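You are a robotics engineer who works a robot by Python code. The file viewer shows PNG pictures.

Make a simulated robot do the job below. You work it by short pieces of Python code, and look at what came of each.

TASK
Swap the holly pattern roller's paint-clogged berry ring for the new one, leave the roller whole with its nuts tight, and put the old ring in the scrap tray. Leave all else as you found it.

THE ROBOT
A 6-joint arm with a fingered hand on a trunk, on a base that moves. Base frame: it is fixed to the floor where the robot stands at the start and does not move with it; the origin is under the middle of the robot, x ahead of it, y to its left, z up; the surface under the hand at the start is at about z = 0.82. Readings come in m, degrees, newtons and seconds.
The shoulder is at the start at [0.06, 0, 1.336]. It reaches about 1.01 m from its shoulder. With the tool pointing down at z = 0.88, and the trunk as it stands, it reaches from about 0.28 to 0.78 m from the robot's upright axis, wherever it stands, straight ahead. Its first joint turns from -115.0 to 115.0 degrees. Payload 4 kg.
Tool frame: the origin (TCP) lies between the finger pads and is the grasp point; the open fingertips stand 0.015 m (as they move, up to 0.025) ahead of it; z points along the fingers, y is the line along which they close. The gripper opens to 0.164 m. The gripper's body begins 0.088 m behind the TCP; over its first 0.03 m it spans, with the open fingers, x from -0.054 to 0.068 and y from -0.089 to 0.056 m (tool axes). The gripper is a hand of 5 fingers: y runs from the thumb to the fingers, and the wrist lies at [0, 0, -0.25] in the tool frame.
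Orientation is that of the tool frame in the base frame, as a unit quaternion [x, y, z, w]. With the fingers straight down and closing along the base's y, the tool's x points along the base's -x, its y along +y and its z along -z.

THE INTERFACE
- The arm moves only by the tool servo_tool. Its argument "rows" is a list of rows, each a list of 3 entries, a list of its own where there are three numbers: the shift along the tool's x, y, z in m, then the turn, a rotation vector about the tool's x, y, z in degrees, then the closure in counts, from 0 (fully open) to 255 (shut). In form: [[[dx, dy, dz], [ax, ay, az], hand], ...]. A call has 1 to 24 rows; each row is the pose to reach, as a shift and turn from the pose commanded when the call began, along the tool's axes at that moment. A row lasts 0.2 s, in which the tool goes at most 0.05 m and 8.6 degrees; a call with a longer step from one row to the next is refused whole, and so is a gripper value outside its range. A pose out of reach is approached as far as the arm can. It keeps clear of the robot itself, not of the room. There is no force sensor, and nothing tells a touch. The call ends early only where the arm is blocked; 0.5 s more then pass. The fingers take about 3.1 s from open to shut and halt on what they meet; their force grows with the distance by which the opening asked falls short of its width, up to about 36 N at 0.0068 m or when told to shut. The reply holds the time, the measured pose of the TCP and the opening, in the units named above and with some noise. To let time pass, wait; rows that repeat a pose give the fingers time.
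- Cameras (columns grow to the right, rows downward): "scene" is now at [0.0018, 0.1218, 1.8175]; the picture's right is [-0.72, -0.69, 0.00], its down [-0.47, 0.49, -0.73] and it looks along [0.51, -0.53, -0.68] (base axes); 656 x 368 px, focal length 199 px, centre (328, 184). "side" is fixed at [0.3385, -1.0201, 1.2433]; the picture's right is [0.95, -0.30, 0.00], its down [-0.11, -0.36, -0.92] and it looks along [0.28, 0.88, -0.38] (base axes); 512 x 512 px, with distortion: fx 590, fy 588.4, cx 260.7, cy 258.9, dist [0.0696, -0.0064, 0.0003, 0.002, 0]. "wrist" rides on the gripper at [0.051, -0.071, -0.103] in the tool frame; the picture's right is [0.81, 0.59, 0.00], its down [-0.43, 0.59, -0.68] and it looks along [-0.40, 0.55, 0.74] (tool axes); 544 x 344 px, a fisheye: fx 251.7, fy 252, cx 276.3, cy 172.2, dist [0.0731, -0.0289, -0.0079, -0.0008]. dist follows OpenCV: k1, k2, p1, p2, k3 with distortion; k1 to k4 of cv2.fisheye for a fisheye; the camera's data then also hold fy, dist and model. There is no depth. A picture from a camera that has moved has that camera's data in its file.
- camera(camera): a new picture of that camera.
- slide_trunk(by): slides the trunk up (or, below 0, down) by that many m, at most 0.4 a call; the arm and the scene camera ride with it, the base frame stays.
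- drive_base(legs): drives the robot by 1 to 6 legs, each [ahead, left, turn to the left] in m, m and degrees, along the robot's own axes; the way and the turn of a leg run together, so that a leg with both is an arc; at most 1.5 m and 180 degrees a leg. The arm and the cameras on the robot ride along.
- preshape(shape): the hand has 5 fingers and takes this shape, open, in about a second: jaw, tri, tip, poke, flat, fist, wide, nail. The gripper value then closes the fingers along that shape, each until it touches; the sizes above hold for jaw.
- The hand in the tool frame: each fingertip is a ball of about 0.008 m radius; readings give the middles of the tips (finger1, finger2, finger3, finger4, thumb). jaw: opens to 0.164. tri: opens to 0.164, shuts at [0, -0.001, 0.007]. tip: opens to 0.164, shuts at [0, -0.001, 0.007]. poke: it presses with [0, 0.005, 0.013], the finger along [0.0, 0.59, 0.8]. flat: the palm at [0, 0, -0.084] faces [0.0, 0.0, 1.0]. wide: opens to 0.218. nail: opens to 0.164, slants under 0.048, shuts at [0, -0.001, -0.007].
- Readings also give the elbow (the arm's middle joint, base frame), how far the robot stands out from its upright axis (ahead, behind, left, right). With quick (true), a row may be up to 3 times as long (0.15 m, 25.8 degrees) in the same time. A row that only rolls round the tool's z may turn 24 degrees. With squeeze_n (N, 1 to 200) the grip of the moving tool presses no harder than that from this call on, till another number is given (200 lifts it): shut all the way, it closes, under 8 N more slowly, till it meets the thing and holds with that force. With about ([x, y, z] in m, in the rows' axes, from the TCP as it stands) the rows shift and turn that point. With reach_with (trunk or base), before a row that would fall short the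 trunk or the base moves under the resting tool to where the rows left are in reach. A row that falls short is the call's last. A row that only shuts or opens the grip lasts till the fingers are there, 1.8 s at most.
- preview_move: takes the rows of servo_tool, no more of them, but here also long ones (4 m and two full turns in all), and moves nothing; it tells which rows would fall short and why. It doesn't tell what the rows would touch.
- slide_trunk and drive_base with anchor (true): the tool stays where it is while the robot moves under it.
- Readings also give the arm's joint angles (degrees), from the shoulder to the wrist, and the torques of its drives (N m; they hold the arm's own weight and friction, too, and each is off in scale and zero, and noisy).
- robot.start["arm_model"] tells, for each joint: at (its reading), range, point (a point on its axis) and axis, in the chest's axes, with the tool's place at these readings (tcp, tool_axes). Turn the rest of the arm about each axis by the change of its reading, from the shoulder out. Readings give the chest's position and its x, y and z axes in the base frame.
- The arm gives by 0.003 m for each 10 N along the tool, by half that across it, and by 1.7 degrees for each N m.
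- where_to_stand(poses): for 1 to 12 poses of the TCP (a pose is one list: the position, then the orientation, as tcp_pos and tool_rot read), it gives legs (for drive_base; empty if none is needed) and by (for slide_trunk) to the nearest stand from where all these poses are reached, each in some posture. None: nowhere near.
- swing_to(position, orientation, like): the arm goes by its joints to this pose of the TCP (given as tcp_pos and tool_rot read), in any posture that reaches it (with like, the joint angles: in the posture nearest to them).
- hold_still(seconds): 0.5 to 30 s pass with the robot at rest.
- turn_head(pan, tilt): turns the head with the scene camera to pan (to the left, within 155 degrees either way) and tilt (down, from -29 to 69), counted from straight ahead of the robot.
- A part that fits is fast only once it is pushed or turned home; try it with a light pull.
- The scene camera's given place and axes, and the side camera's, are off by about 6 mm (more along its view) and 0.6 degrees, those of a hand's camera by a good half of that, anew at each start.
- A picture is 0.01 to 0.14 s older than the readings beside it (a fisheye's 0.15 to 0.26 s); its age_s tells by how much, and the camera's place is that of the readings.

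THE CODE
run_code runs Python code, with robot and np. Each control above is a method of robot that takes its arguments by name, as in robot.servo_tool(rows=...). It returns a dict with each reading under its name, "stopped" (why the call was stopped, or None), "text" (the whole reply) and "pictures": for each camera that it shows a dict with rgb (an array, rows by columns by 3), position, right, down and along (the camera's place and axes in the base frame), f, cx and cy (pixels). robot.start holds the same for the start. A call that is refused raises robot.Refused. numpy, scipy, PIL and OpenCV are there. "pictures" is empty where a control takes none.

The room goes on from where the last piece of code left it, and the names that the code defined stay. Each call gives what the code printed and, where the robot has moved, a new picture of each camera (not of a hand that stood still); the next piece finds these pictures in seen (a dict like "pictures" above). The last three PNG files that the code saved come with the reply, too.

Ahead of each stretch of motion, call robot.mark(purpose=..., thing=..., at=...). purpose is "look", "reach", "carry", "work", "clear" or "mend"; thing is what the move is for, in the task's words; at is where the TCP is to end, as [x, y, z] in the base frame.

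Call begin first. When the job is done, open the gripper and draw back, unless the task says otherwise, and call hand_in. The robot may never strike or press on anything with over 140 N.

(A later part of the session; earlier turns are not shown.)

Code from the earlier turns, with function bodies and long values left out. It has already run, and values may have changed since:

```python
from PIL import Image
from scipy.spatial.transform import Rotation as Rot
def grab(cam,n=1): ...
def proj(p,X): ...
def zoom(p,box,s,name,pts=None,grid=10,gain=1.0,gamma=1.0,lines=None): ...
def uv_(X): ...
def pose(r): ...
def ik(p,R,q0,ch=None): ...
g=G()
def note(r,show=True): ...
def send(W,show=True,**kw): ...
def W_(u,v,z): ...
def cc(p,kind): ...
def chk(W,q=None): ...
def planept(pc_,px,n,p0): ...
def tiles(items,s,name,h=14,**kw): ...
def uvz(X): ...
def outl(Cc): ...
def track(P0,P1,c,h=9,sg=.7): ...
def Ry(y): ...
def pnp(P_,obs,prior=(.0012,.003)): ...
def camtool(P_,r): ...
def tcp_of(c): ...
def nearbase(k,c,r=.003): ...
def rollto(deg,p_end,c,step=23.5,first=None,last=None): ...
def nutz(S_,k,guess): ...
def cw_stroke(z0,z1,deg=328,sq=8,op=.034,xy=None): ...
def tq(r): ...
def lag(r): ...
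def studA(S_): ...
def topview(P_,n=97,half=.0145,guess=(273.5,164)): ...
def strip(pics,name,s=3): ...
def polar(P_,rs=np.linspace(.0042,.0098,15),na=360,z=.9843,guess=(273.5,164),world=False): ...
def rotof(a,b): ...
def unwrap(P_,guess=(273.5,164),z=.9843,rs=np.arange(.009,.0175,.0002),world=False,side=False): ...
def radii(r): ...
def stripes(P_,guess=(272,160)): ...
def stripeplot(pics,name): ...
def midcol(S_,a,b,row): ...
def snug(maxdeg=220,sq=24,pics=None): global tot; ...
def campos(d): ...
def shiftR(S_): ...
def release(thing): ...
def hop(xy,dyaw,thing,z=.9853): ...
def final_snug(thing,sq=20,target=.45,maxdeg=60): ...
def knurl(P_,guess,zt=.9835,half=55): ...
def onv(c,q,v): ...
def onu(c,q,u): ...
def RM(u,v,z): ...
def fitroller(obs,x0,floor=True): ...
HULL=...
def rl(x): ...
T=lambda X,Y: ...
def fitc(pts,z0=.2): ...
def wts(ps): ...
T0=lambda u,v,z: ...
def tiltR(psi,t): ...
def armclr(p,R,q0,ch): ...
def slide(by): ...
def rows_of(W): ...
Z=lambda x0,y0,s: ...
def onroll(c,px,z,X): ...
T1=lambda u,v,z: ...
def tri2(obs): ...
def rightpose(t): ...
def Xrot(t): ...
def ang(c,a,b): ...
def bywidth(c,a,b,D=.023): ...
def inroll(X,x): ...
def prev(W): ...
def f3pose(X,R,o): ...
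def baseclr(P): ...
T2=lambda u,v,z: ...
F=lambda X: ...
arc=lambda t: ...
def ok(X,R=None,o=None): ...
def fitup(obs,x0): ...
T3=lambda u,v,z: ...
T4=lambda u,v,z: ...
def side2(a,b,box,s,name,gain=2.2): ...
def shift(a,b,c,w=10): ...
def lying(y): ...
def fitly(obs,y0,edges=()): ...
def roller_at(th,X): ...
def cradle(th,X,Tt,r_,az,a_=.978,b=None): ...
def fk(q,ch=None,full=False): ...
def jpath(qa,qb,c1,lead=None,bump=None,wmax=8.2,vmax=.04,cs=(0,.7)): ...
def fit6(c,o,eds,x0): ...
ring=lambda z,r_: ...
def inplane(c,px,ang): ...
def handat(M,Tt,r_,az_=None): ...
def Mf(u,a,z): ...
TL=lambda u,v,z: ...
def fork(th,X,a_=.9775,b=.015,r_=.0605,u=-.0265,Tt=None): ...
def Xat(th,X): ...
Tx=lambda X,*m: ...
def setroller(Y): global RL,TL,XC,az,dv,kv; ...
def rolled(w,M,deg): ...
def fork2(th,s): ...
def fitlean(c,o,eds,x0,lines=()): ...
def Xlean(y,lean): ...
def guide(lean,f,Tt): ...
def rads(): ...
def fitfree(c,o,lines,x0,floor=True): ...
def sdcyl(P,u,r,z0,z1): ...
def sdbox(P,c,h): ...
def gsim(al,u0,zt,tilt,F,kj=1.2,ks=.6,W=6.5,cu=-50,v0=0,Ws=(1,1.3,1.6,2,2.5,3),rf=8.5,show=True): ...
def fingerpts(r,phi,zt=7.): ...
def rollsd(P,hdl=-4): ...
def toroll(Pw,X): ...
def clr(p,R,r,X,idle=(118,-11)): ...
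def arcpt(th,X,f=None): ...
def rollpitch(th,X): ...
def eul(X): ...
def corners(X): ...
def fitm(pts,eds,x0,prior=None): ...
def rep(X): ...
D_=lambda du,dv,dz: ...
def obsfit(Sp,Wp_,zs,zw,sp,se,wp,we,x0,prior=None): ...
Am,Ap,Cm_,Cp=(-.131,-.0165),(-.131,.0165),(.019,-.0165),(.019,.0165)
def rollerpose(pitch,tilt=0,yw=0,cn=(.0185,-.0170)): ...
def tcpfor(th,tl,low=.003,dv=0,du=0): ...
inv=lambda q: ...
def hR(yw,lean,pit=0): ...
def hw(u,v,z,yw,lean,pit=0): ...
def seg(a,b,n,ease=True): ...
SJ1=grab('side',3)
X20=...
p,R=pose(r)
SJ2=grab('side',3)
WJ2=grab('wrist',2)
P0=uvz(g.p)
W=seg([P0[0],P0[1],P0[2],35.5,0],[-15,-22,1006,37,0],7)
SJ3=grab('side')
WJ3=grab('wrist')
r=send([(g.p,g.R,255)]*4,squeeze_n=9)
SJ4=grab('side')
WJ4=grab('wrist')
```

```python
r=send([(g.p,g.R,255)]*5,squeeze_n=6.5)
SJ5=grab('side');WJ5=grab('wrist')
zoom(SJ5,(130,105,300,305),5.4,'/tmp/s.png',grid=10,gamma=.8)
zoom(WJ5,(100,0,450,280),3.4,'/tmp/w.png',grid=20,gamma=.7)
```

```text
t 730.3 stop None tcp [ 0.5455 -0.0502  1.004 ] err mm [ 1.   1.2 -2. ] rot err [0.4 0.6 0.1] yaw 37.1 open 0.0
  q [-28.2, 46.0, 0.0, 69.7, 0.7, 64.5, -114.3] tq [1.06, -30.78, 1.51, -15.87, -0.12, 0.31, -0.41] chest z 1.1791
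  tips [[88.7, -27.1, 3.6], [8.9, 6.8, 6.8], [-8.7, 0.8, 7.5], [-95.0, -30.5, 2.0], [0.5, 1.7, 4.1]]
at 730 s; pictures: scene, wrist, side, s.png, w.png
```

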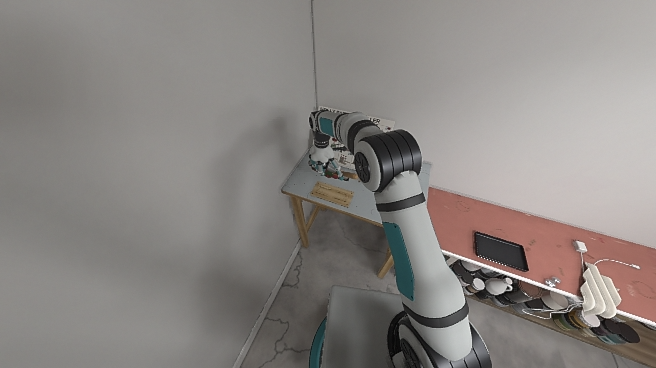

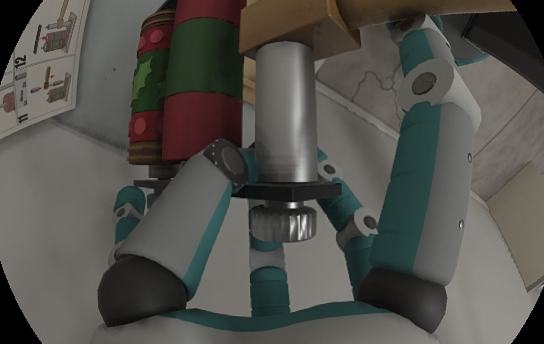

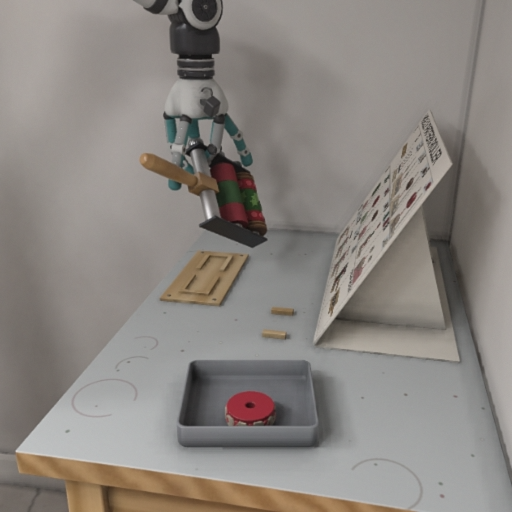

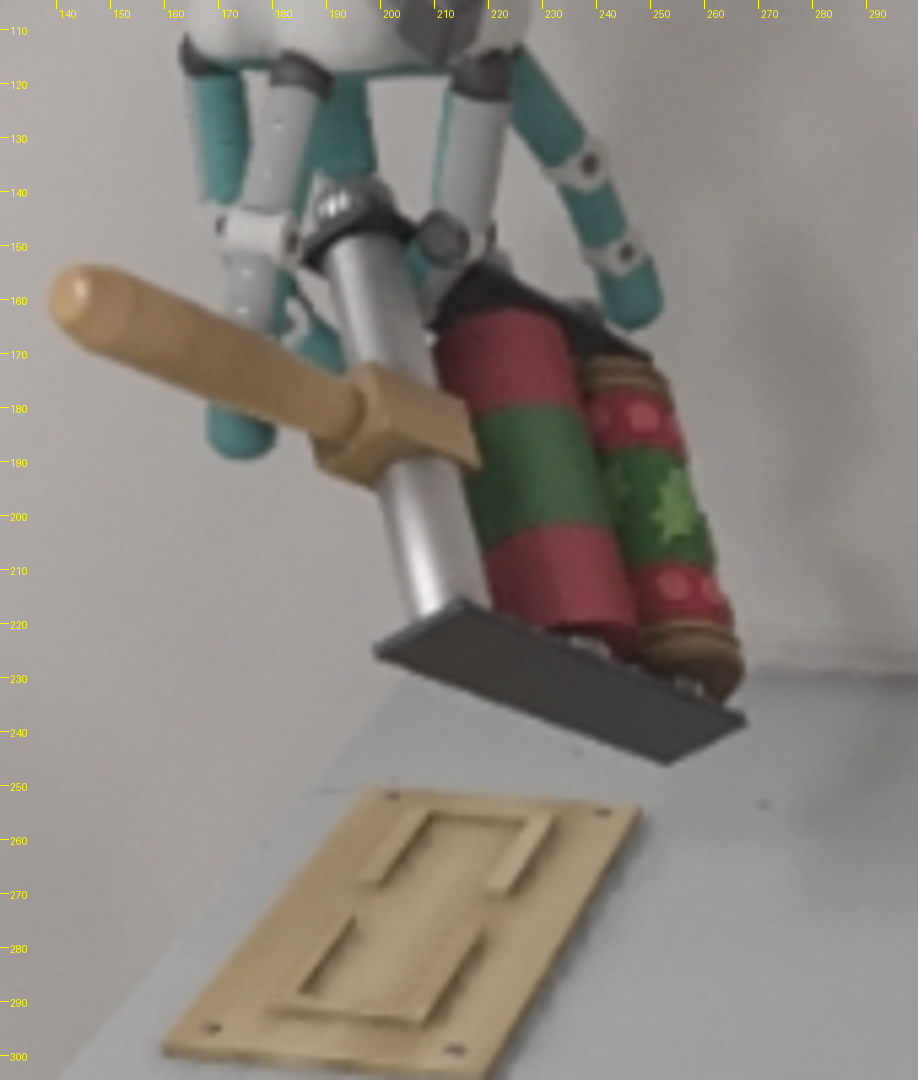

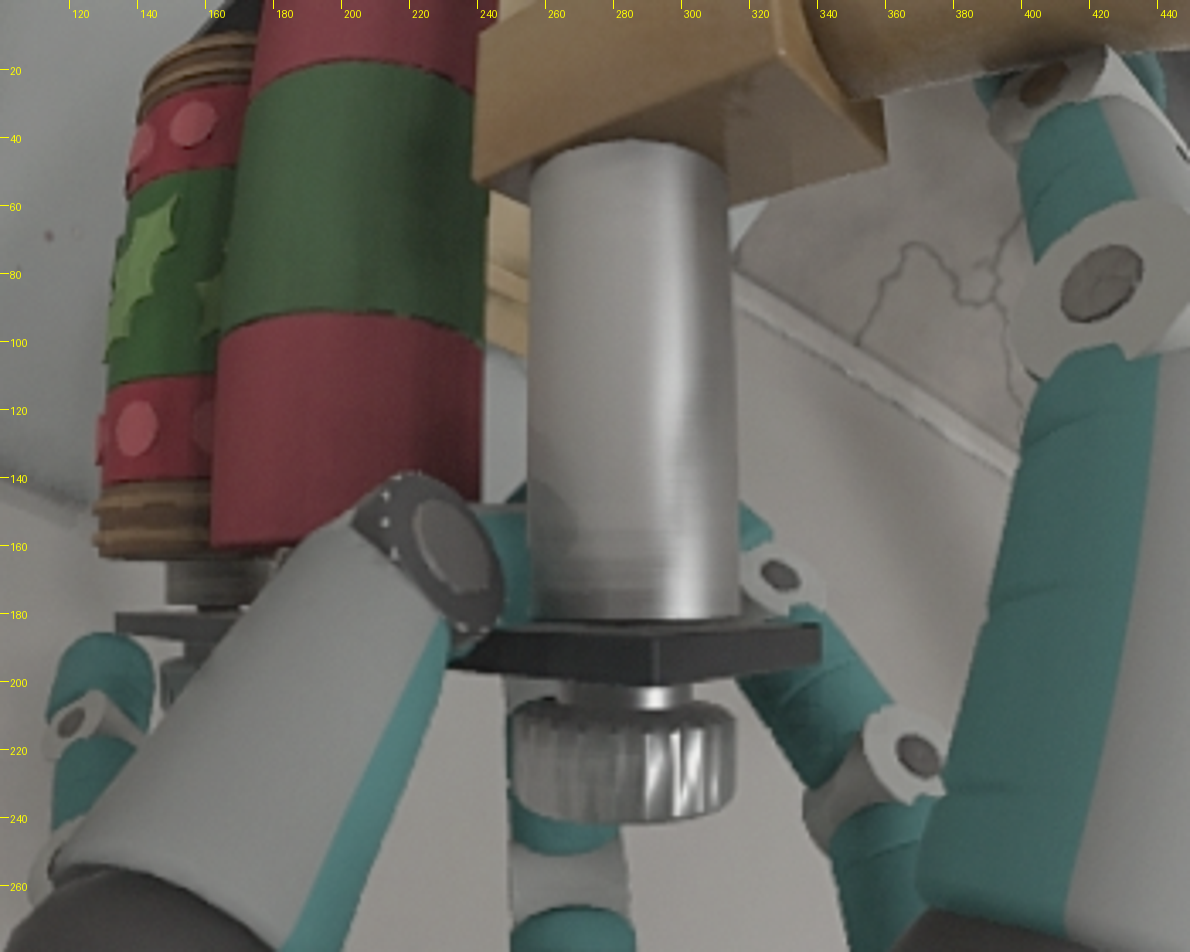

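```python
r=robot.hold_still(seconds=.5);note(r)
t=np.array(r['fingertips'])
if t[4,1]<-.007: r=send([(g.p,g.R,255)]*2,squeeze_n=8)
SJ6=grab('side');WJ6=grab('wrist')
zoom(SJ6,(130,105,300,305),5.4,'/tmp/s.png',grid=10,gamma=.8)
zoom(WJ6,(100,0,450,280),3.4,'/tmp/w.png',grid=20,gamma=.7)
```

```text
t 733.8 stop None tcp [ 0.5459 -0.0504  1.0038] err mm [ 1.4  1.  -2.2] rot err [ 0.7  0.2 -0.1] yaw 36.9 open 0.0
  q [-28.1, 45.7, 0.0, 70.3, 0.9, 63.9, -114.4] tq [0.2, -30.82, 1.7, -14.92, 0.09, 0.26, -0.36] chest z 1.179
  tips [[88.7, -27.1, 3.6], [9.6, 10.5, 7.7], [1.4, 4.5, 6.6], [-89.4, -28.9, 4.9], [0.6, -7.0, 8.0]]
at 734 s; pictures: scene, wrist, side, s.png, w.png
```

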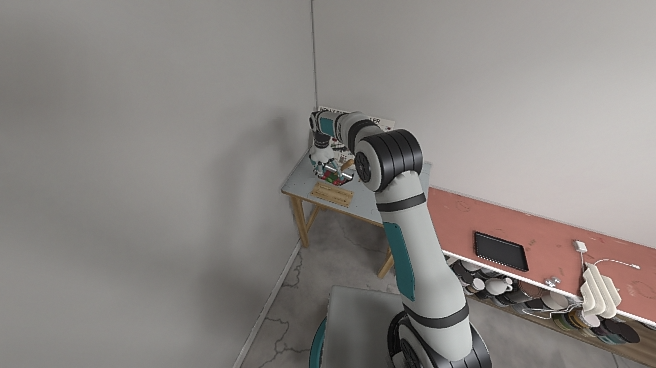

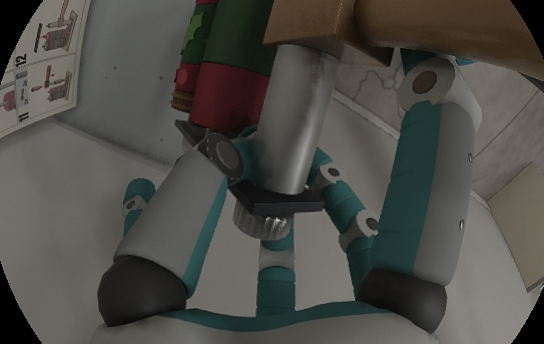

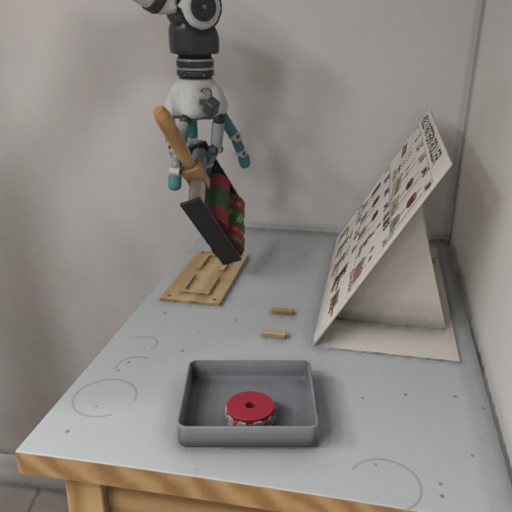

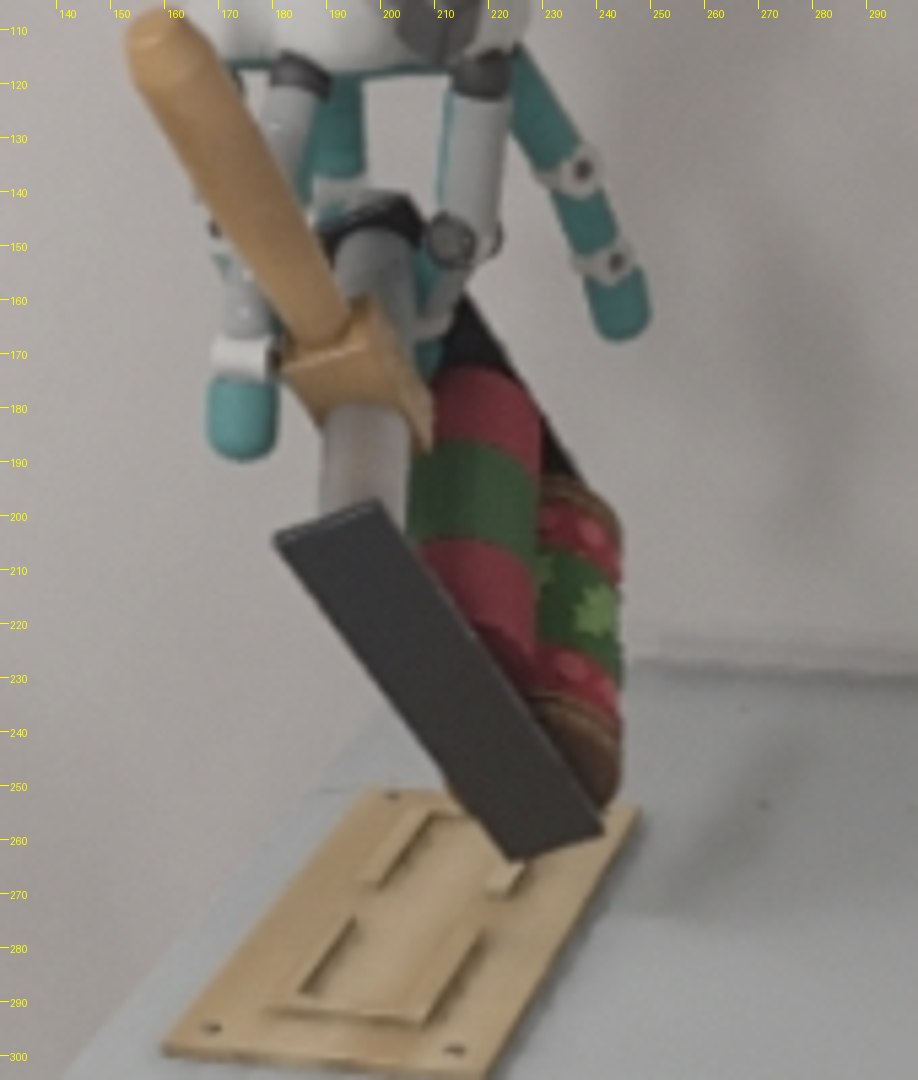

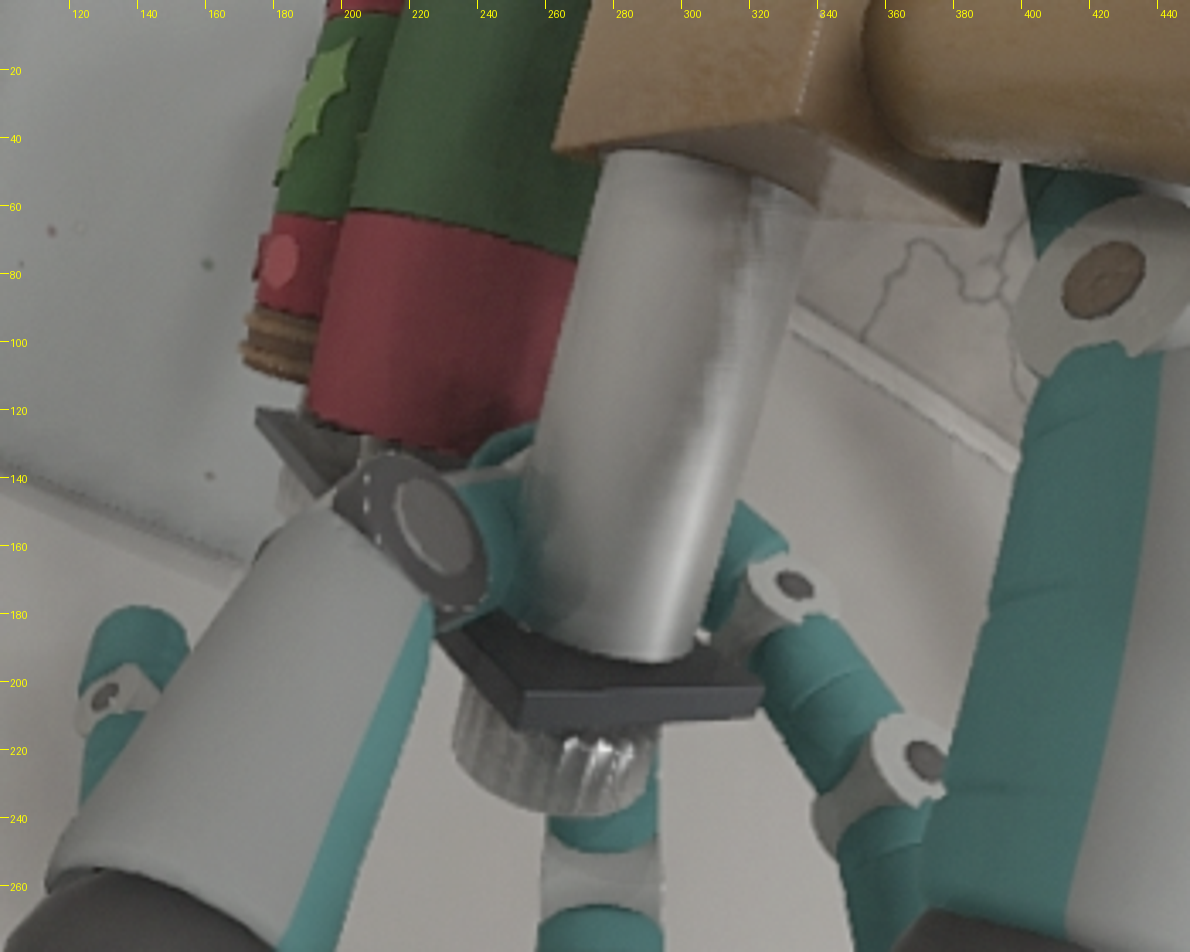

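```python
SS=[grab('side') for i in range(12)]
ims=[np.array(zoom(s,(140,100,270,290),2.2,'/tmp/x.png',grid=50,gamma=.9)) for s in SS[::1]]
Image.fromarray(np.vstack([np.hstack(ims[:6]),np.hstack(ims[6:])])).save('/tmp/a.png')
WJ7=grab('wrist');SJ7=grab('side')
zoom(SJ7,(130,105,300,305),5.4,'/tmp/s.png',grid=10,gamma=.8)
zoom(WJ7,(100,0,450,280),3.4,'/tmp/w.png',grid=20,gamma=.7)
```

```text
at 738 s; pictures: a.png, s.png, w.png
```

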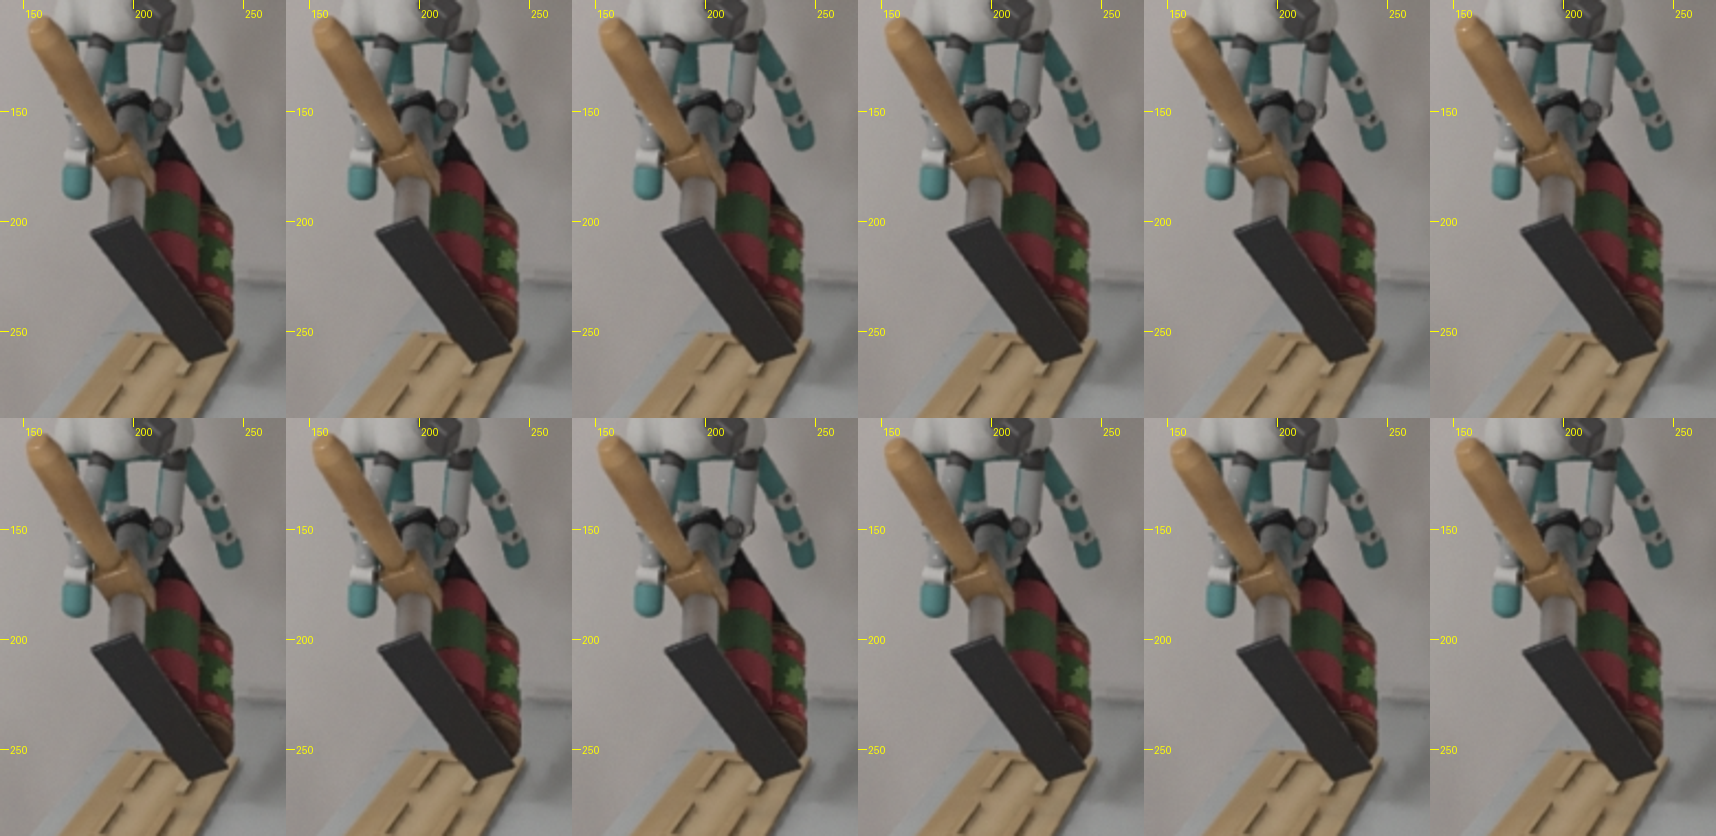

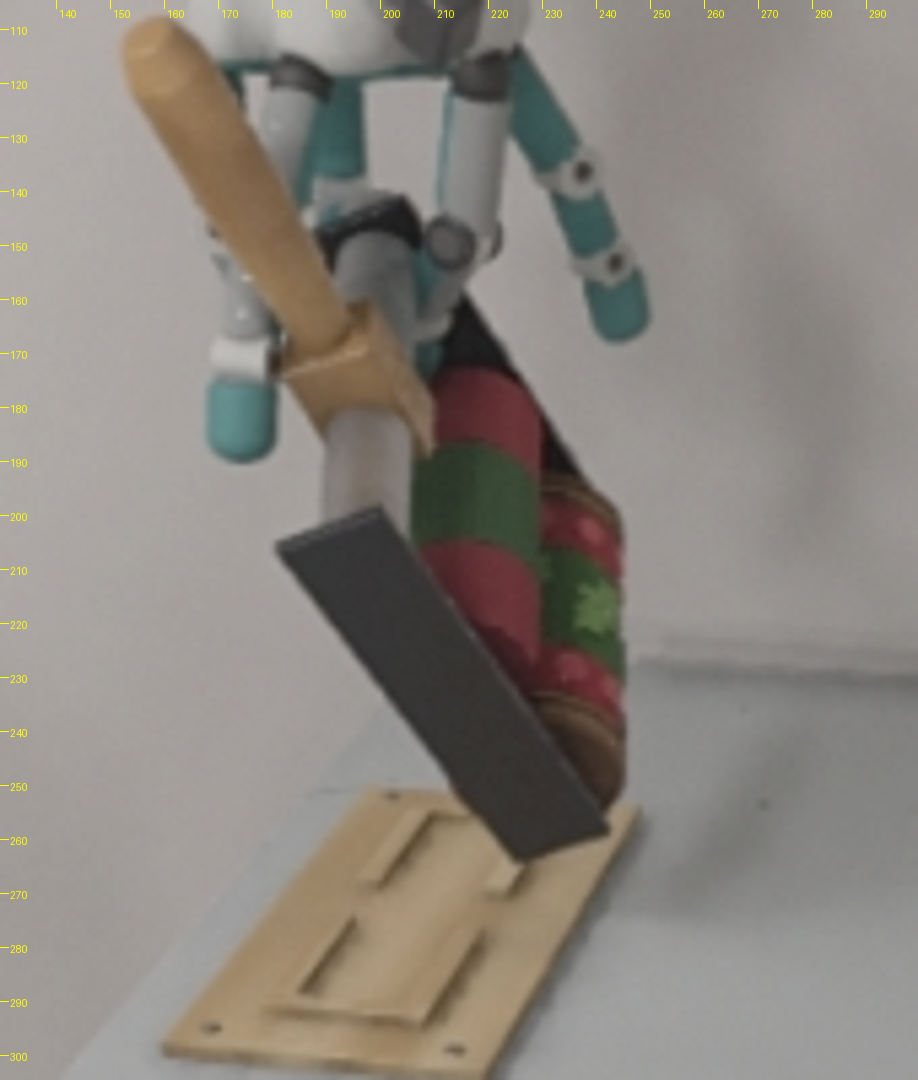

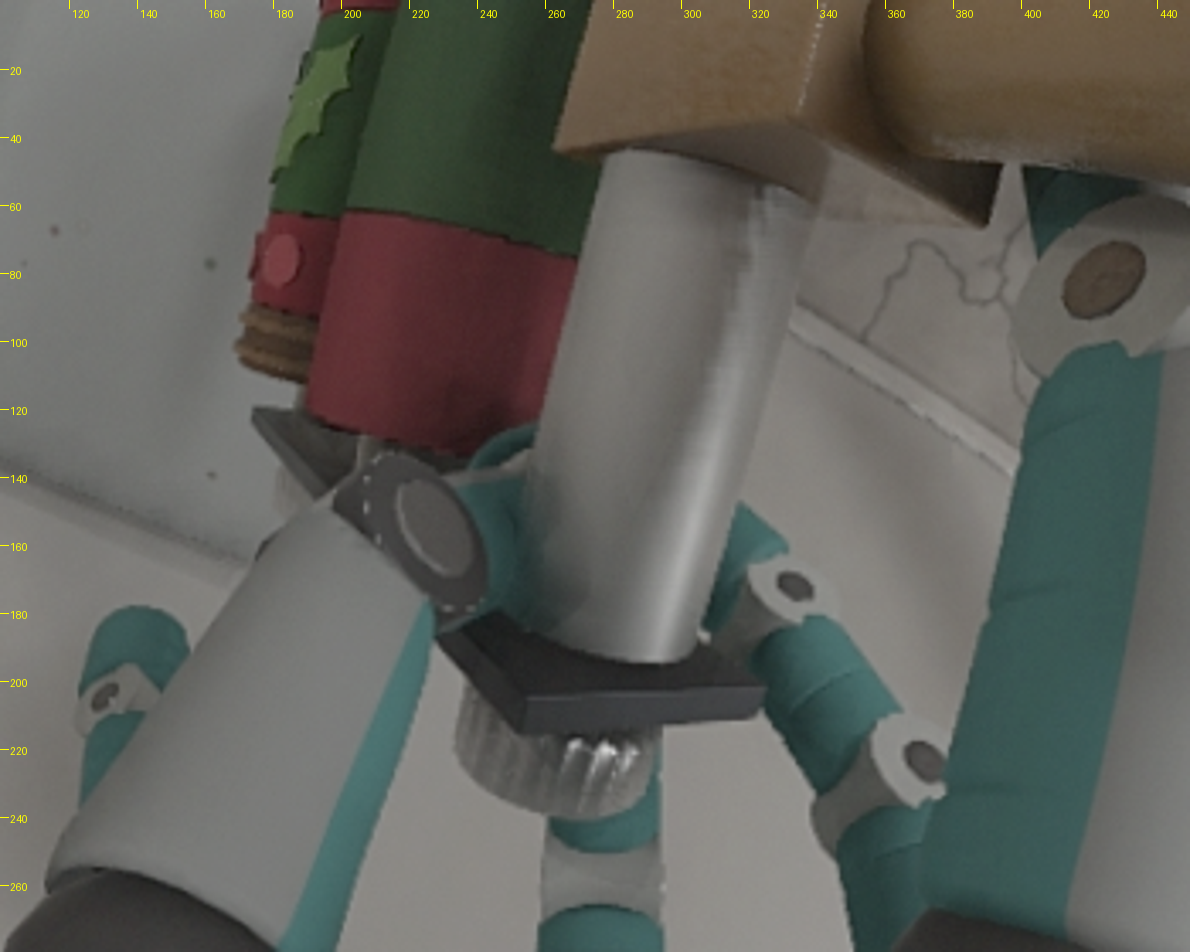

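```python
X21=obsfit(SJ7,WJ7,Z(130,105,5.4),Z(100,0,3.4),
 [(Am+(.826,),(276,549)),(Ap+(.826,),(380,514)),(Cm_+(.826,),(518,865)),(Cp+(.826,),(609,831))],
 [(-.112,q) for q in ((333,290),(415,290),(323,480),(410,470))]+[(0,q) for q in ((624,560),(625,740))],
 [(Am+(.964,),(765,686)),(Am+(.968,),(759,716)),(Ap+(.964,),(527,697)),(Ap+(.968,),(522,735)),(Cp+(.964,),(251,408))],
 [(-.112,q) for q in ((600,180),(540,430),(815,240),(712,580))]+[(-.052,q) for q in ((385,50),(312,370))]+[(0,q) for q in ((305,70),(255,290))],rollerpose(55,-18,-5,cn=(-.04,.025)))
print('com',uvz(Tx(X21,-.05,0,.897)))
zoom(SJ7,(130,105,300,305),5.4,'/tmp/s.png',grid=10,gamma=.8,lines=[proj(cc(SJ7,'side'),L) for L in rl(X21)])
```

```text
[-0.5  0.5  0.2 -0.2 -0.7  0.4  1.8  2.5  1.8  1.8  1.2  1.8  1.4  1.1  0.8  1.   0.4 -0.2  2.2 -1.9  0.4 -0.2  0.5  0.6 -0.3 -0.9  0.6  0.6  0.6
 -0.3 -0.1 -0.9]
yaw,pitch,roll [-32.1  54.5 -39.4]  edge-first (XZY) [-21.6   1.5  60.5]
corners C-,C+,A-,A+ [[-82.0, 39.3, 856.1], [-81.1, 69.9, 868.2], [-155.7, -7.0, 978.2], [-154.9, 23.6, 990.4]]
tcp uvz [ -13.4  -21.3 1003.8] in roller [-86.3 -16.6 964.3] tips [[-131.0, -30.0, 884.0], [-86.0, -32.0, 960.0], [-82.0, -23.0, 963.0], [-28.0, 41.0, 1011.0], [-79.0, -14.0, 957.0]]
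com [-53.7  18.9 950.2]
at 738 s; pictures: s.png
```

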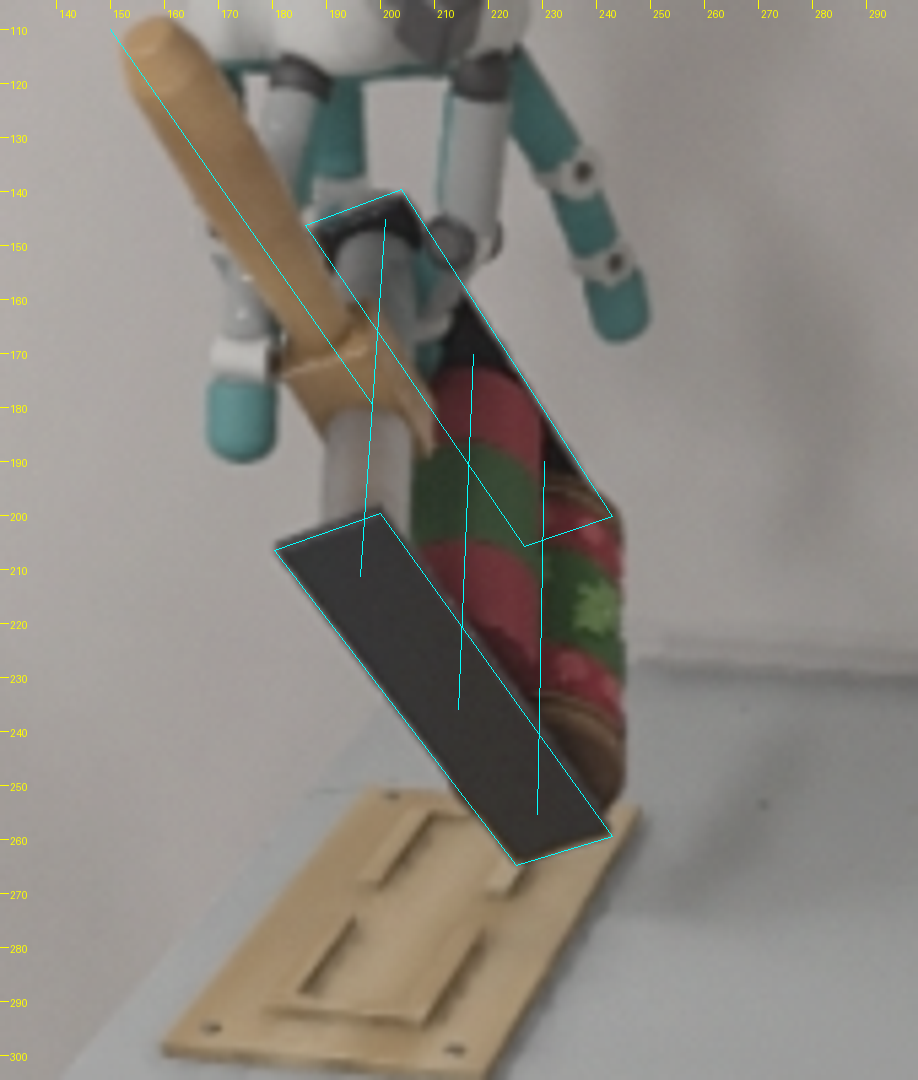

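```python
p,R=pose(g.r)
def relgrip(X,p,R):
    Rr=Rot.from_rotvec(X[3:]);return Rr.inv().apply(p-X[:3]),Rr.inv()*R
GP,GR=relgrip(X21,p,R)
def handfor(X): 
    Rr=Rot.from_rotvec(X[3:]);return X[:3]+Rr.apply(GP),Rr*GR
ch=np.array(g.r['chest position']);q0=np.array(g.r['joint angles'],float)
for by in (0,.1,.2,.27):
    print('by',by);q=q0.copy()
    for th,tl,cn,dz in ((52,-10,(-.05,.01),.028),(44,-3,(.005,-.016),.015),(42,0,(.017,-.016),0),(30,0,(.018,-.016),0),(15,0,(.018,-.016),0),(0,0,(.018,-.016),0)):
        X=rollerpose(th,tl,0,cn);X[2]+=dz;P,Rh=handfor(X);q,e=ik(P,Rh,q,ch+[0,0,by]);pts=fk(q,ch+[0,0,by],True)[2]
        print('  ',th,np.round(q),np.round(np.abs(e).max(),4),'tcp',uvz(P),'wrist',uvz(pts[5]),'elb',uvz(pts[3]),'cam',uvz(P+Rh.apply([.051,-.071,-.103])))
print(g.r['trunk travel left (down, up)'])
```

```text
by 0
   52 [ -23.   50.    0.   63.   15.   73. -125.] 0.0 tcp [  -5.9  -19.2 1019.5] wrist [ -44.8   33.8 1260.7] elb [-281.4 -274.5 1378.7] cam [ -94.6   46.1 1097.6]
   44 [ -22.   55.    0.   57.   26.   76. -130.] 0.0 tcp [  25.3  -25.1 1013.4] wrist [ -45.    57.3 1238.7] elb [-276.2 -257.1 1351. ] cam [ -71.7   50.  1069.9]
   42 [ -21.   60.    0.   51.   29.   79. -131.] 0.0 tcp [ 31.3 -16.1 999.2] wrist [ -46.7   78.  1217.3] elb [-272.9 -242.2 1322.9] cam [ -67.5   61.9 1048.3]
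   30 [ -15.   53.    0.   67.   40.   71. -148.] 0.0 tcp [ -4.  -16.1 998.4] wrist [-125.7   78.  1195.5] elb [-309.3 -243.4 1362.5] cam [-110.9   61.9 1025.9]
   15 [  -8.   51.    0.   79.   55.   70. -171.] 0.0 tcp [-47.9 -16.1 986.8] wrist [-216.4   78.  1145.8] elb [-345.8 -232.7 1373. ] cam [-158.2   61.9  985.7]
   0 [  -2.   55.    0.   83.   66.   76. -191.] 0.0 tcp [-87.3 -16.1 964.3] wrist [-291.2   78.  1074.2] elb [-373.8 -208.3 1350.1] cam [-193.6   61.9  934.7]
by 0.1
   52 [ -23.   57.    0.   64.   16.   64. -128.] 0.0 tcp [  -5.9  -19.2 1019.5] wrist [ -44.8   33.8 1260.7] elb [-267.  -255.8 1438.6] cam [ -94.6   46.1 1097.6]
   44 [ -22.   63.    0.   57.   27.   69. -134.] 0.0 tcp [  25.3  -25.1 1013.4] wrist [ -45.    57.3 1238.7] elb [-264.  -240.5 1406.8] cam [ -71.7   50.  1069.9]
   42 [ -21.   68.    0.   50.   30.   73. -135.] 0.0 tcp [ 31.3 -16.1 999.2] wrist [ -46.7   78.  1217.3] elb [-262.9 -228.  1374. ] cam [ -67.5   61.9 1048.3]
   30 [ -15.   62.    0.   65.   42.   66. -154.] 0.0 tcp [ -4.  -16.1 998.4] wrist [-125.7   78.  1195.5] elb [-296.6 -221.1 1410.6] cam [-110.9   61.9 1025.9]
   15 [  -8.   62.    0.   75.   57.   66. -177.] 0.0 tcp [-47.9 -16.1 986.8] wrist [-216.4   78.  1145.8] elb [-333.8 -204.  1413.4] cam [-158.2   61.9  985.7]
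   0 [  -2.   67.    0.   77.   68.   74. -196.] 0.0 tcp [-87.3 -16.1 964.3] wrist [-291.2   78.  1074.2] elb [-365.6 -180.  1378.9] cam [-193.6   61.9  934.7]
by 0.2
   52 [ -23.   67.    0.   61.   17.   57. -130.] 0.0 tcp [  -5.9  -19.2 1019.5] wrist [ -44.8   33.8 1260.7] elb [-252.9 -237.4 1479.9] cam [ -94.6   46.1 1097.6]
   44 [ -22.   74.    0.   52.   28.   64. -137.] 0.0 tcp [  25.3  -25.1 1013.4] wrist [ -45.    57.3 1238.7] elb [-253.2 -225.9 1442. ] cam [ -71.7   50.  1069.9]
   42 [ -21.   80.    0.   42.   30.   69. -137.] 0.0 tcp [ 31.3 -16.1 999.2] wrist [ -46.7   78.  1217.3] elb [-255.8 -218.  1400.5] cam [ -67.5   61.9 1048.3]
   30 [ -15.   74.    0.   59.   44.   62. -157.] 0.0 tcp [ -4.  -16.1 998.4] wrist [-125.7   78.  1195.5] elb [-286.6 -203.7 1439.7] cam [-110.9   61.9 1025.9]
   15 [  -8.   75.    0.   67.   59.   64. -181.] 0.0 tcp [-47.9 -16.1 986.8] wrist [-216.4   78.  1145.8] elb [-325.5 -183.9 1436.3] cam [-158.2   61.9  985.7]
   0 [  -2.   82.    0.   65.   68.   73. -199.] 0.0 tcp [-87.3 -16.1 964.3] wrist [-291.2   78.  1074.2] elb [-361.7 -166.5 1390.7] cam [-193.6   61.9  934.7]
by 0.27
   52 [ -23.   76.    0.   55.   18.   55. -131.] 0.0 tcp [  -5.9  -19.2 1019.5] wrist [ -44.8   33.8 1260.7] elb [-246.  -228.4 1496.7] cam [ -94.6   46.1 1097.6]
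   44 [ -22.   83.    0.   44.   28.   62. -138.] 0.0 tcp [  25.3  -25.1 1013.4] wrist [ -45.    57.3 1238.7] elb [-250.  -221.4 1451.3] cam [ -71.7   50.  1069.9]
   42 [ -21.   93.    0.   28.   30.   70. -137.] 0.0 tcp [ 31.3 -16.1 999.2] wrist [ -46.7   78.  1217.3] elb [-258.1 -221.2 1392.4] cam [ -67.5   61.9 1048.3]
   30 [ -15.   84.    0.   49.   44.   61. -158.] 0.0 tcp [ -4.  -16.1 998.4] wrist [-125.7   78.  1195.5] elb [-284.1 -199.2 1446.4] cam [-110.9   61.9 1025.9]
   15 [  -8.   85.    0.   57.   59.   63. -182.] 0.0 tcp [-47.9 -16.1 986.8] wrist [-216.4   78.  1145.8] elb [-323.8 -179.8 1440.6] cam [-158.2   61.9  985.7]
   0 [  -2.   94.    0.   52.   68.   73. -198.] 0.0 tcp [-87.3 -16.1 964.3] wrist [-291.2   78.  1074.2] elb [-363.3 -171.8 1386.2] cam [-193.6   61.9  934.7]
[-0.709, 0.281]
at 738 s; pictures: none, as the robot has not moved
```

```python
print(uv_(ch))
for bu,bv in ((-.48,-.567),(-.58,-.5),(-.66,-.46),(-.72,-.42),(-.38,-.55),(-.3,-.55),(-.48,-.45),(-.6,-.42)):
  for by in (-.08,0,.12):
    c2=W_(bu,bv,ch[2]+by);q=q0.copy();out=[]
    for th,cn in ((42,(.017,-.016)),(30,(.018,-.016)),(15,(.018,-.016)),(0,(.018,-.016))):
        P,Rh=handfor(rollerpose(th,0,0,cn));q,e=ik(P,Rh,q,c2);out.append('%d: q4 %d q5 %d q6 %d q7 %d e%.0f'%(th,q[3],q[4],q[5],q[6],np.abs(e).max()*1000))
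    print(bu,bv,by,' | '.join(out[::3]))
```

```text
[-0.4756 -0.5642]
-0.48 -0.567 -0.08 42: q4 44 q5 28 q6 87 q7 -126 e0 | 0: q4 84 q5 64 q6 78 q7 -183 e0
-0.48 -0.567 0 42: q4 48 q5 28 q6 80 q7 -130 e0 | 0: q4 82 q5 66 q6 76 q7 -189 e0
-0.48 -0.567 0.12 42: q4 46 q5 29 q6 72 q7 -134 e0 | 0: q4 73 q5 67 q6 73 q7 -196 e0
-0.58 -0.5 -0.08 42: q4 35 q5 29 q6 86 q7 -116 e0 | 0: q4 90 q5 72 q6 70 q7 -183 e0
-0.58 -0.5 0 42: q4 41 q5 29 q6 78 q7 -121 e0 | 0: q4 88 q5 74 q6 68 q7 -190 e0
-0.58 -0.5 0.12 42: q4 39 q5 30 q6 71 q7 -125 e0 | 0: q4 80 q5 77 q6 66 q7 -197 e0
-0.66 -0.46 -0.08 42: q4 11 q5 29 q6 91 q7 -105 e12 | 0: q4 -64 q5 61 q6 92 q7 -113 e0
-0.66 -0.46 0 42: q4 11 q5 29 q6 86 q7 -108 e6 | 0: q4 -62 q5 61 q6 88 q7 -121 e0
-0.66 -0.46 0.12 42: q4 11 q5 29 q6 78 q7 -113 e8 | 0: q4 -54 q5 62 q6 81 q7 -134 e0
-0.72 -0.42 -0.08 42: q4 11 q5 29 q6 86 q7 -101 e31 | 0: q4 86 q5 81 q6 59 q7 -178 e0
-0.72 -0.42 0 42: q4 11 q5 29 q6 81 q7 -104 e25 | 0: q4 -60 q5 59 q6 82 q7 -118 e0
-0.72 -0.42 0.12 42: q4 11 q5 30 q6 73 q7 -108 e27 | 0: q4 76 q5 89 q6 58 q7 -194 e0
-0.38 -0.55 -0.08 42: q4 70 q5 27 q6 80 q7 -137 e0 | 0: q4 93 q5 59 q6 82 q7 -190 e0
-0.38 -0.55 0 42: q4 73 q5 28 q6 73 q7 -141 e0 | 0: q4 91 q5 60 q6 79 q7 -196 e0
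-0.38 -0.55 0.12 42: q4 72 q5 30 q6 64 q7 -146 e0 | 0: q4 83 q5 62 q6 75 q7 -203 e0
-0.3 -0.55 -0.08 42: q4 80 q5 26 q6 79 q7 -144 e0 | 0: q4 94 q5 54 q6 87 q7 -194 e0
-0.3 -0.55 0 42: q4 82 q5 27 q6 71 q7 -148 e0 | 0: q4 92 q5 54 q6 83 q7 -199 e0
-0.3 -0.55 0.12 42: q4 81 q5 29 q6 62 q7 -153 e0 | 0: q4 84 q5 55 q6 78 q7 -206 e0
-0.48 -0.45 -0.08 42: q4 77 q5 30 q6 72 q7 -128 e0 | 0: q4 109 q5 70 q6 72 q7 -193 e0
-0.48 -0.45 0 42: q4 79 q5 32 q6 65 q7 -132 e0 | 0: q4 107 q5 72 q6 69 q7 -201 e0
-0.48 -0.45 0.12 42: q4 78 q5 35 q6 56 q7 -139 e0 | 0: q4 99 q5 76 q6 67 q7 -211 e0
-0.6 -0.42 -0.08 42: q4 55 q5 30 q6 75 q7 -116 e0 | 0: q4 103 q5 78 q6 64 q7 -188 e0
-0.6 -0.42 0 42: q4 59 q5 31 q6 68 q7 -120 e0 | 0: q4 101 q5 82 q6 63 q7 -197 e0
-0.6 -0.42 0.12 42: q4 57 q5 34 q6 60 q7 -125 e0 | 0: q4 93 q5 86 q6 62 q7 -206 e0
at 738 s; pictures: none, as the robot has not moved
```

```python
X=rollerpose(36,-2,0,(.006,-.014));X[2]+=.022
P1,R1=handfor(X);print(uvz(P1))
Pm,Rm=pose(g.r);off=g.p-Pm
n=16;W=[]
rv=(R1*g.R.inv()).as_rotvec()
def rollerof(P,Rh):
    Rr=Rh*GR.inv();return np.r_[P-Rr.apply(GP),Rr.as_rotvec()]
for k in range(1,n+1):
    f=.5-.5*np.cos(np.pi*k/n);P=g.p+(P1-g.p)*f;P[2]=g.p[2]+(P1[2]-g.p[2])*min(1,1.5*f)+.002*np.sin(np.pi*f)
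    Rh=Rot.from_rotvec(rv*f)*g.R;W.append((P,Rh,255))
print([round((Rot.from_rotvec(rollerof(P,Rh)[3:]).apply(HULL)+rollerof(P,Rh)[:3])[:,2].min(),3) for P,Rh,_ in W]);chk(W)
robot.mark(purpose="mend",thing="holly pattern roller",at=[float(v) for v in P1])
r=send(W)
SK0=grab('side');WK0=grab('wrist')
Xe=rollerof(*pose(r))
zoom(SK0,(130,105,300,305),5.4,'/tmp/s.png',grid=10,gamma=.8,lines=[proj(cc(SK0,'side'),L) for L in rl(Xe)[:1]])
zoom(WK0,(100,0,450,280),3.4,'/tmp/w.png',grid=20,gamma=.7)
```

```text
[   2.1  -20.1 1021.6]
[np.float64(0.859), np.float64(0.859), np.float64(0.858), np.float64(0.857), np.float64(0.855), np.float64(0.854), np.float64(0.854), np.float64(0.853), np.float64(0.853), np.float64(0.852), np.float64(0.851), np.float64(0.85), np.float64(0.849), np.float64(0.848), np.float64(0.848), np.float64(0.848)]
rows 16 q min [ -28.   45.    0.   65.    0.   64. -140.] max [ -18.   51.    0.   71.   33.   73. -114.] end [ -18.   51.    0.   65.   33.   73. -140.]
t 741.7 stop None tcp [ 0.5556 -0.0362  1.0181] err mm [ 1.   1.3 -3.5] rot err [ 0.2  0.6 -0. ] yaw 44.7 open 0.0
  q [-18.2, 51.2, 0.0, 64.2, 33.5, 73.4, -139.9] tq [1.07, -33.86, 1.25, -16.05, 1.7, 0.62, -0.4] chest z 1.179
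  tips [[88.7, -27.1, 3.6], [5.1, 5.3, 5.6], [-6.6, 4.0, 9.1], [-89.4, -28.9, 4.9], [-0.6, -4.3, 7.5]]
at 742 s; pictures: scene, wrist, side, s.png, w.png
```

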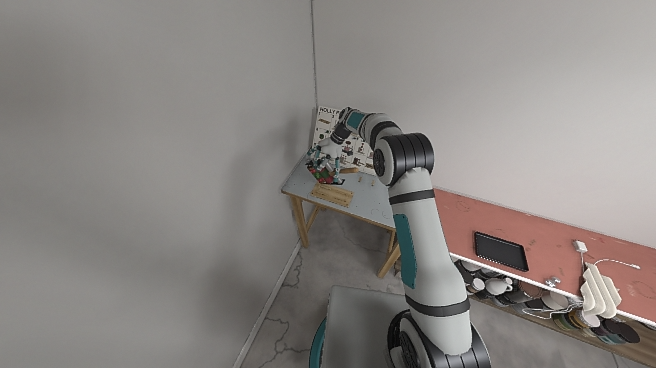

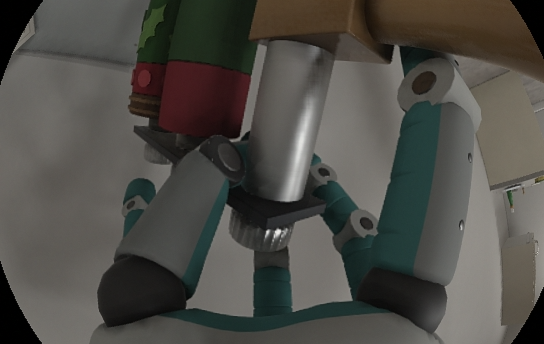

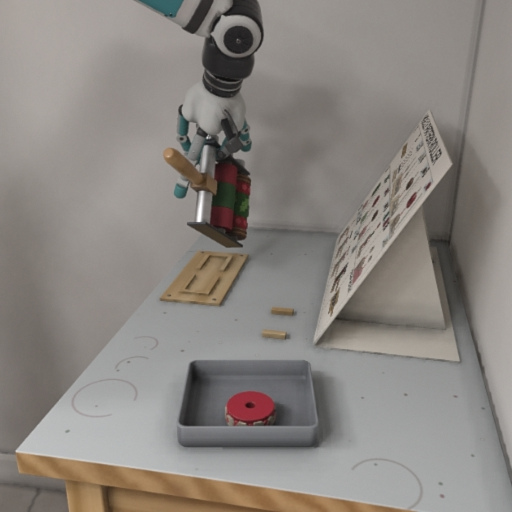

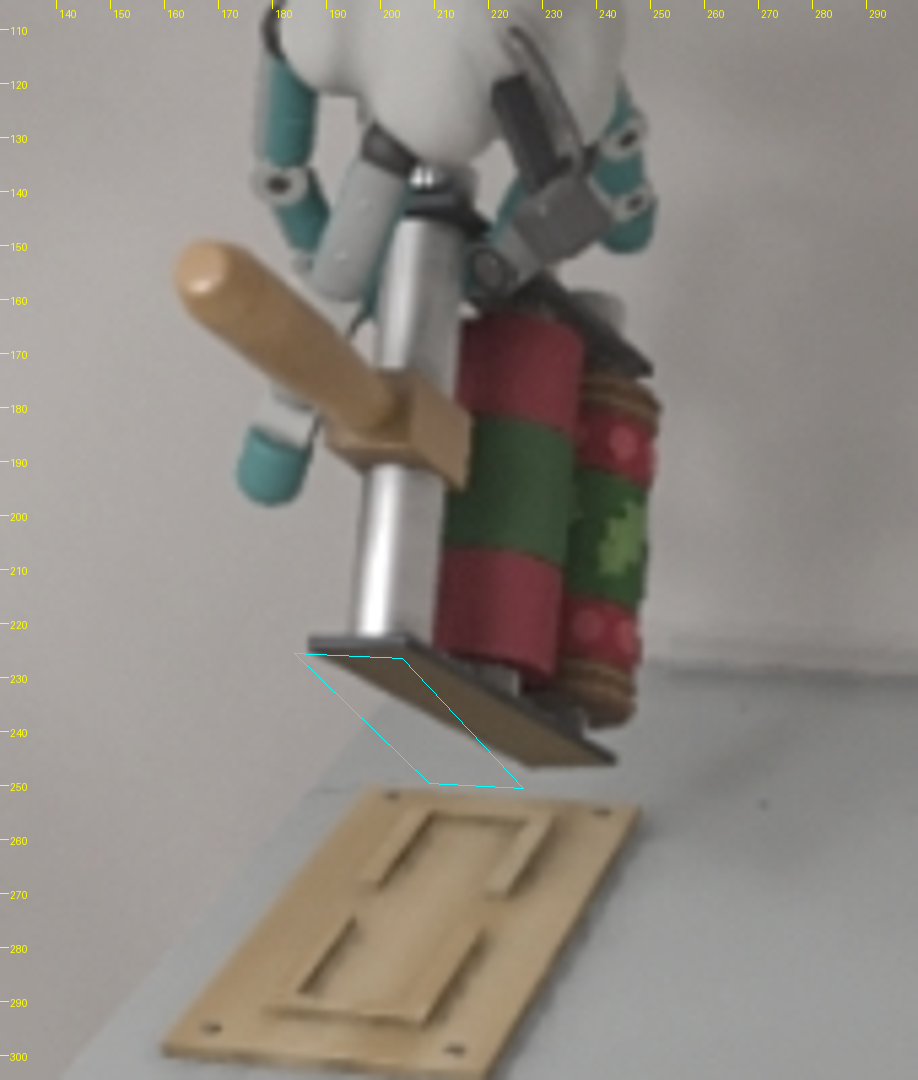

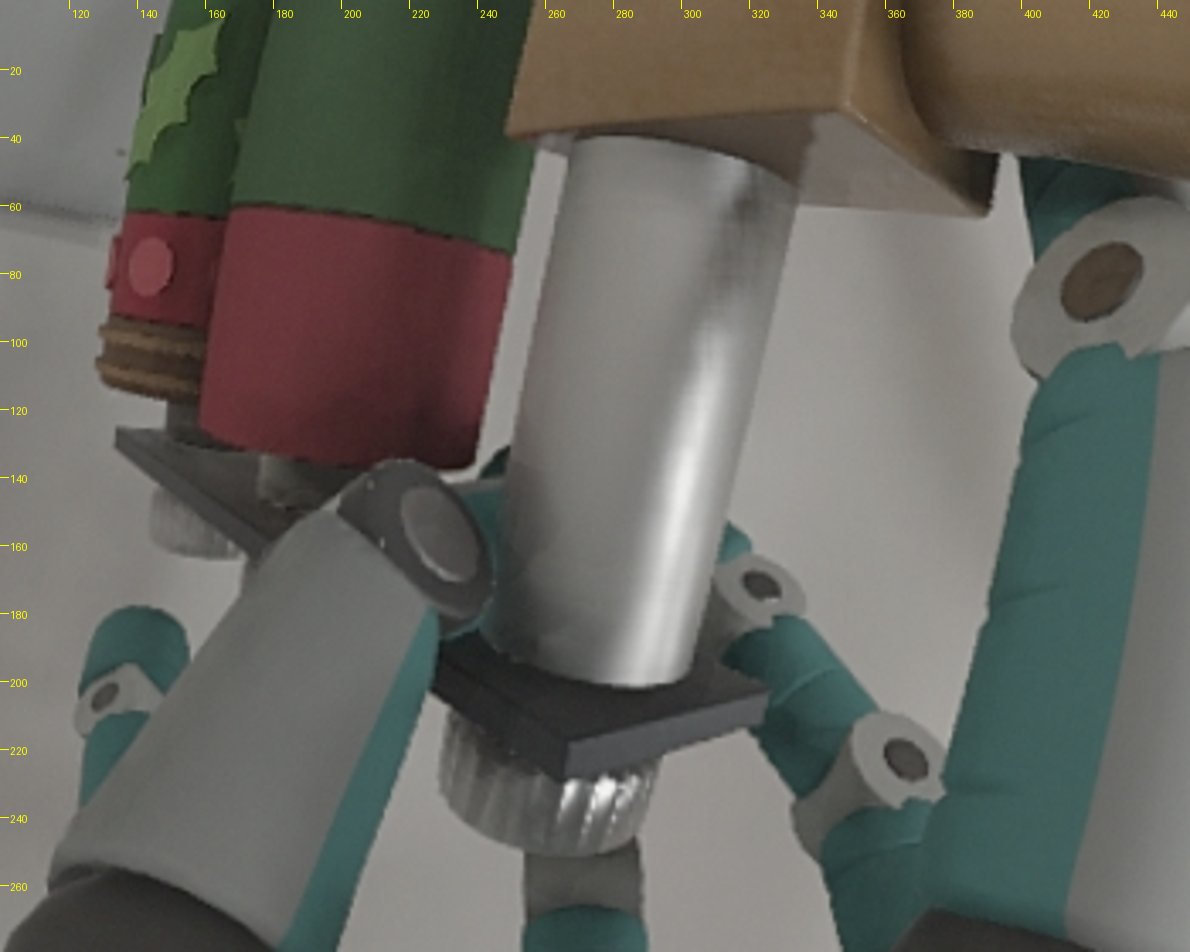

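```python
SK1=grab('side',3);WK1=grab('wrist')
print(np.abs(SK1['avg']-SK0['avg'])[150:250,170:260].mean())
zoom(SK1,(150,125,270,305),6,'/tmp/s.png',grid=10,gamma=.8)
zoom(WK1,(100,0,450,280),3.4,'/tmp/w.png',grid=20,gamma=.7)
```

```text
13.500358
at 745 s; pictures: s.png, w.png
```

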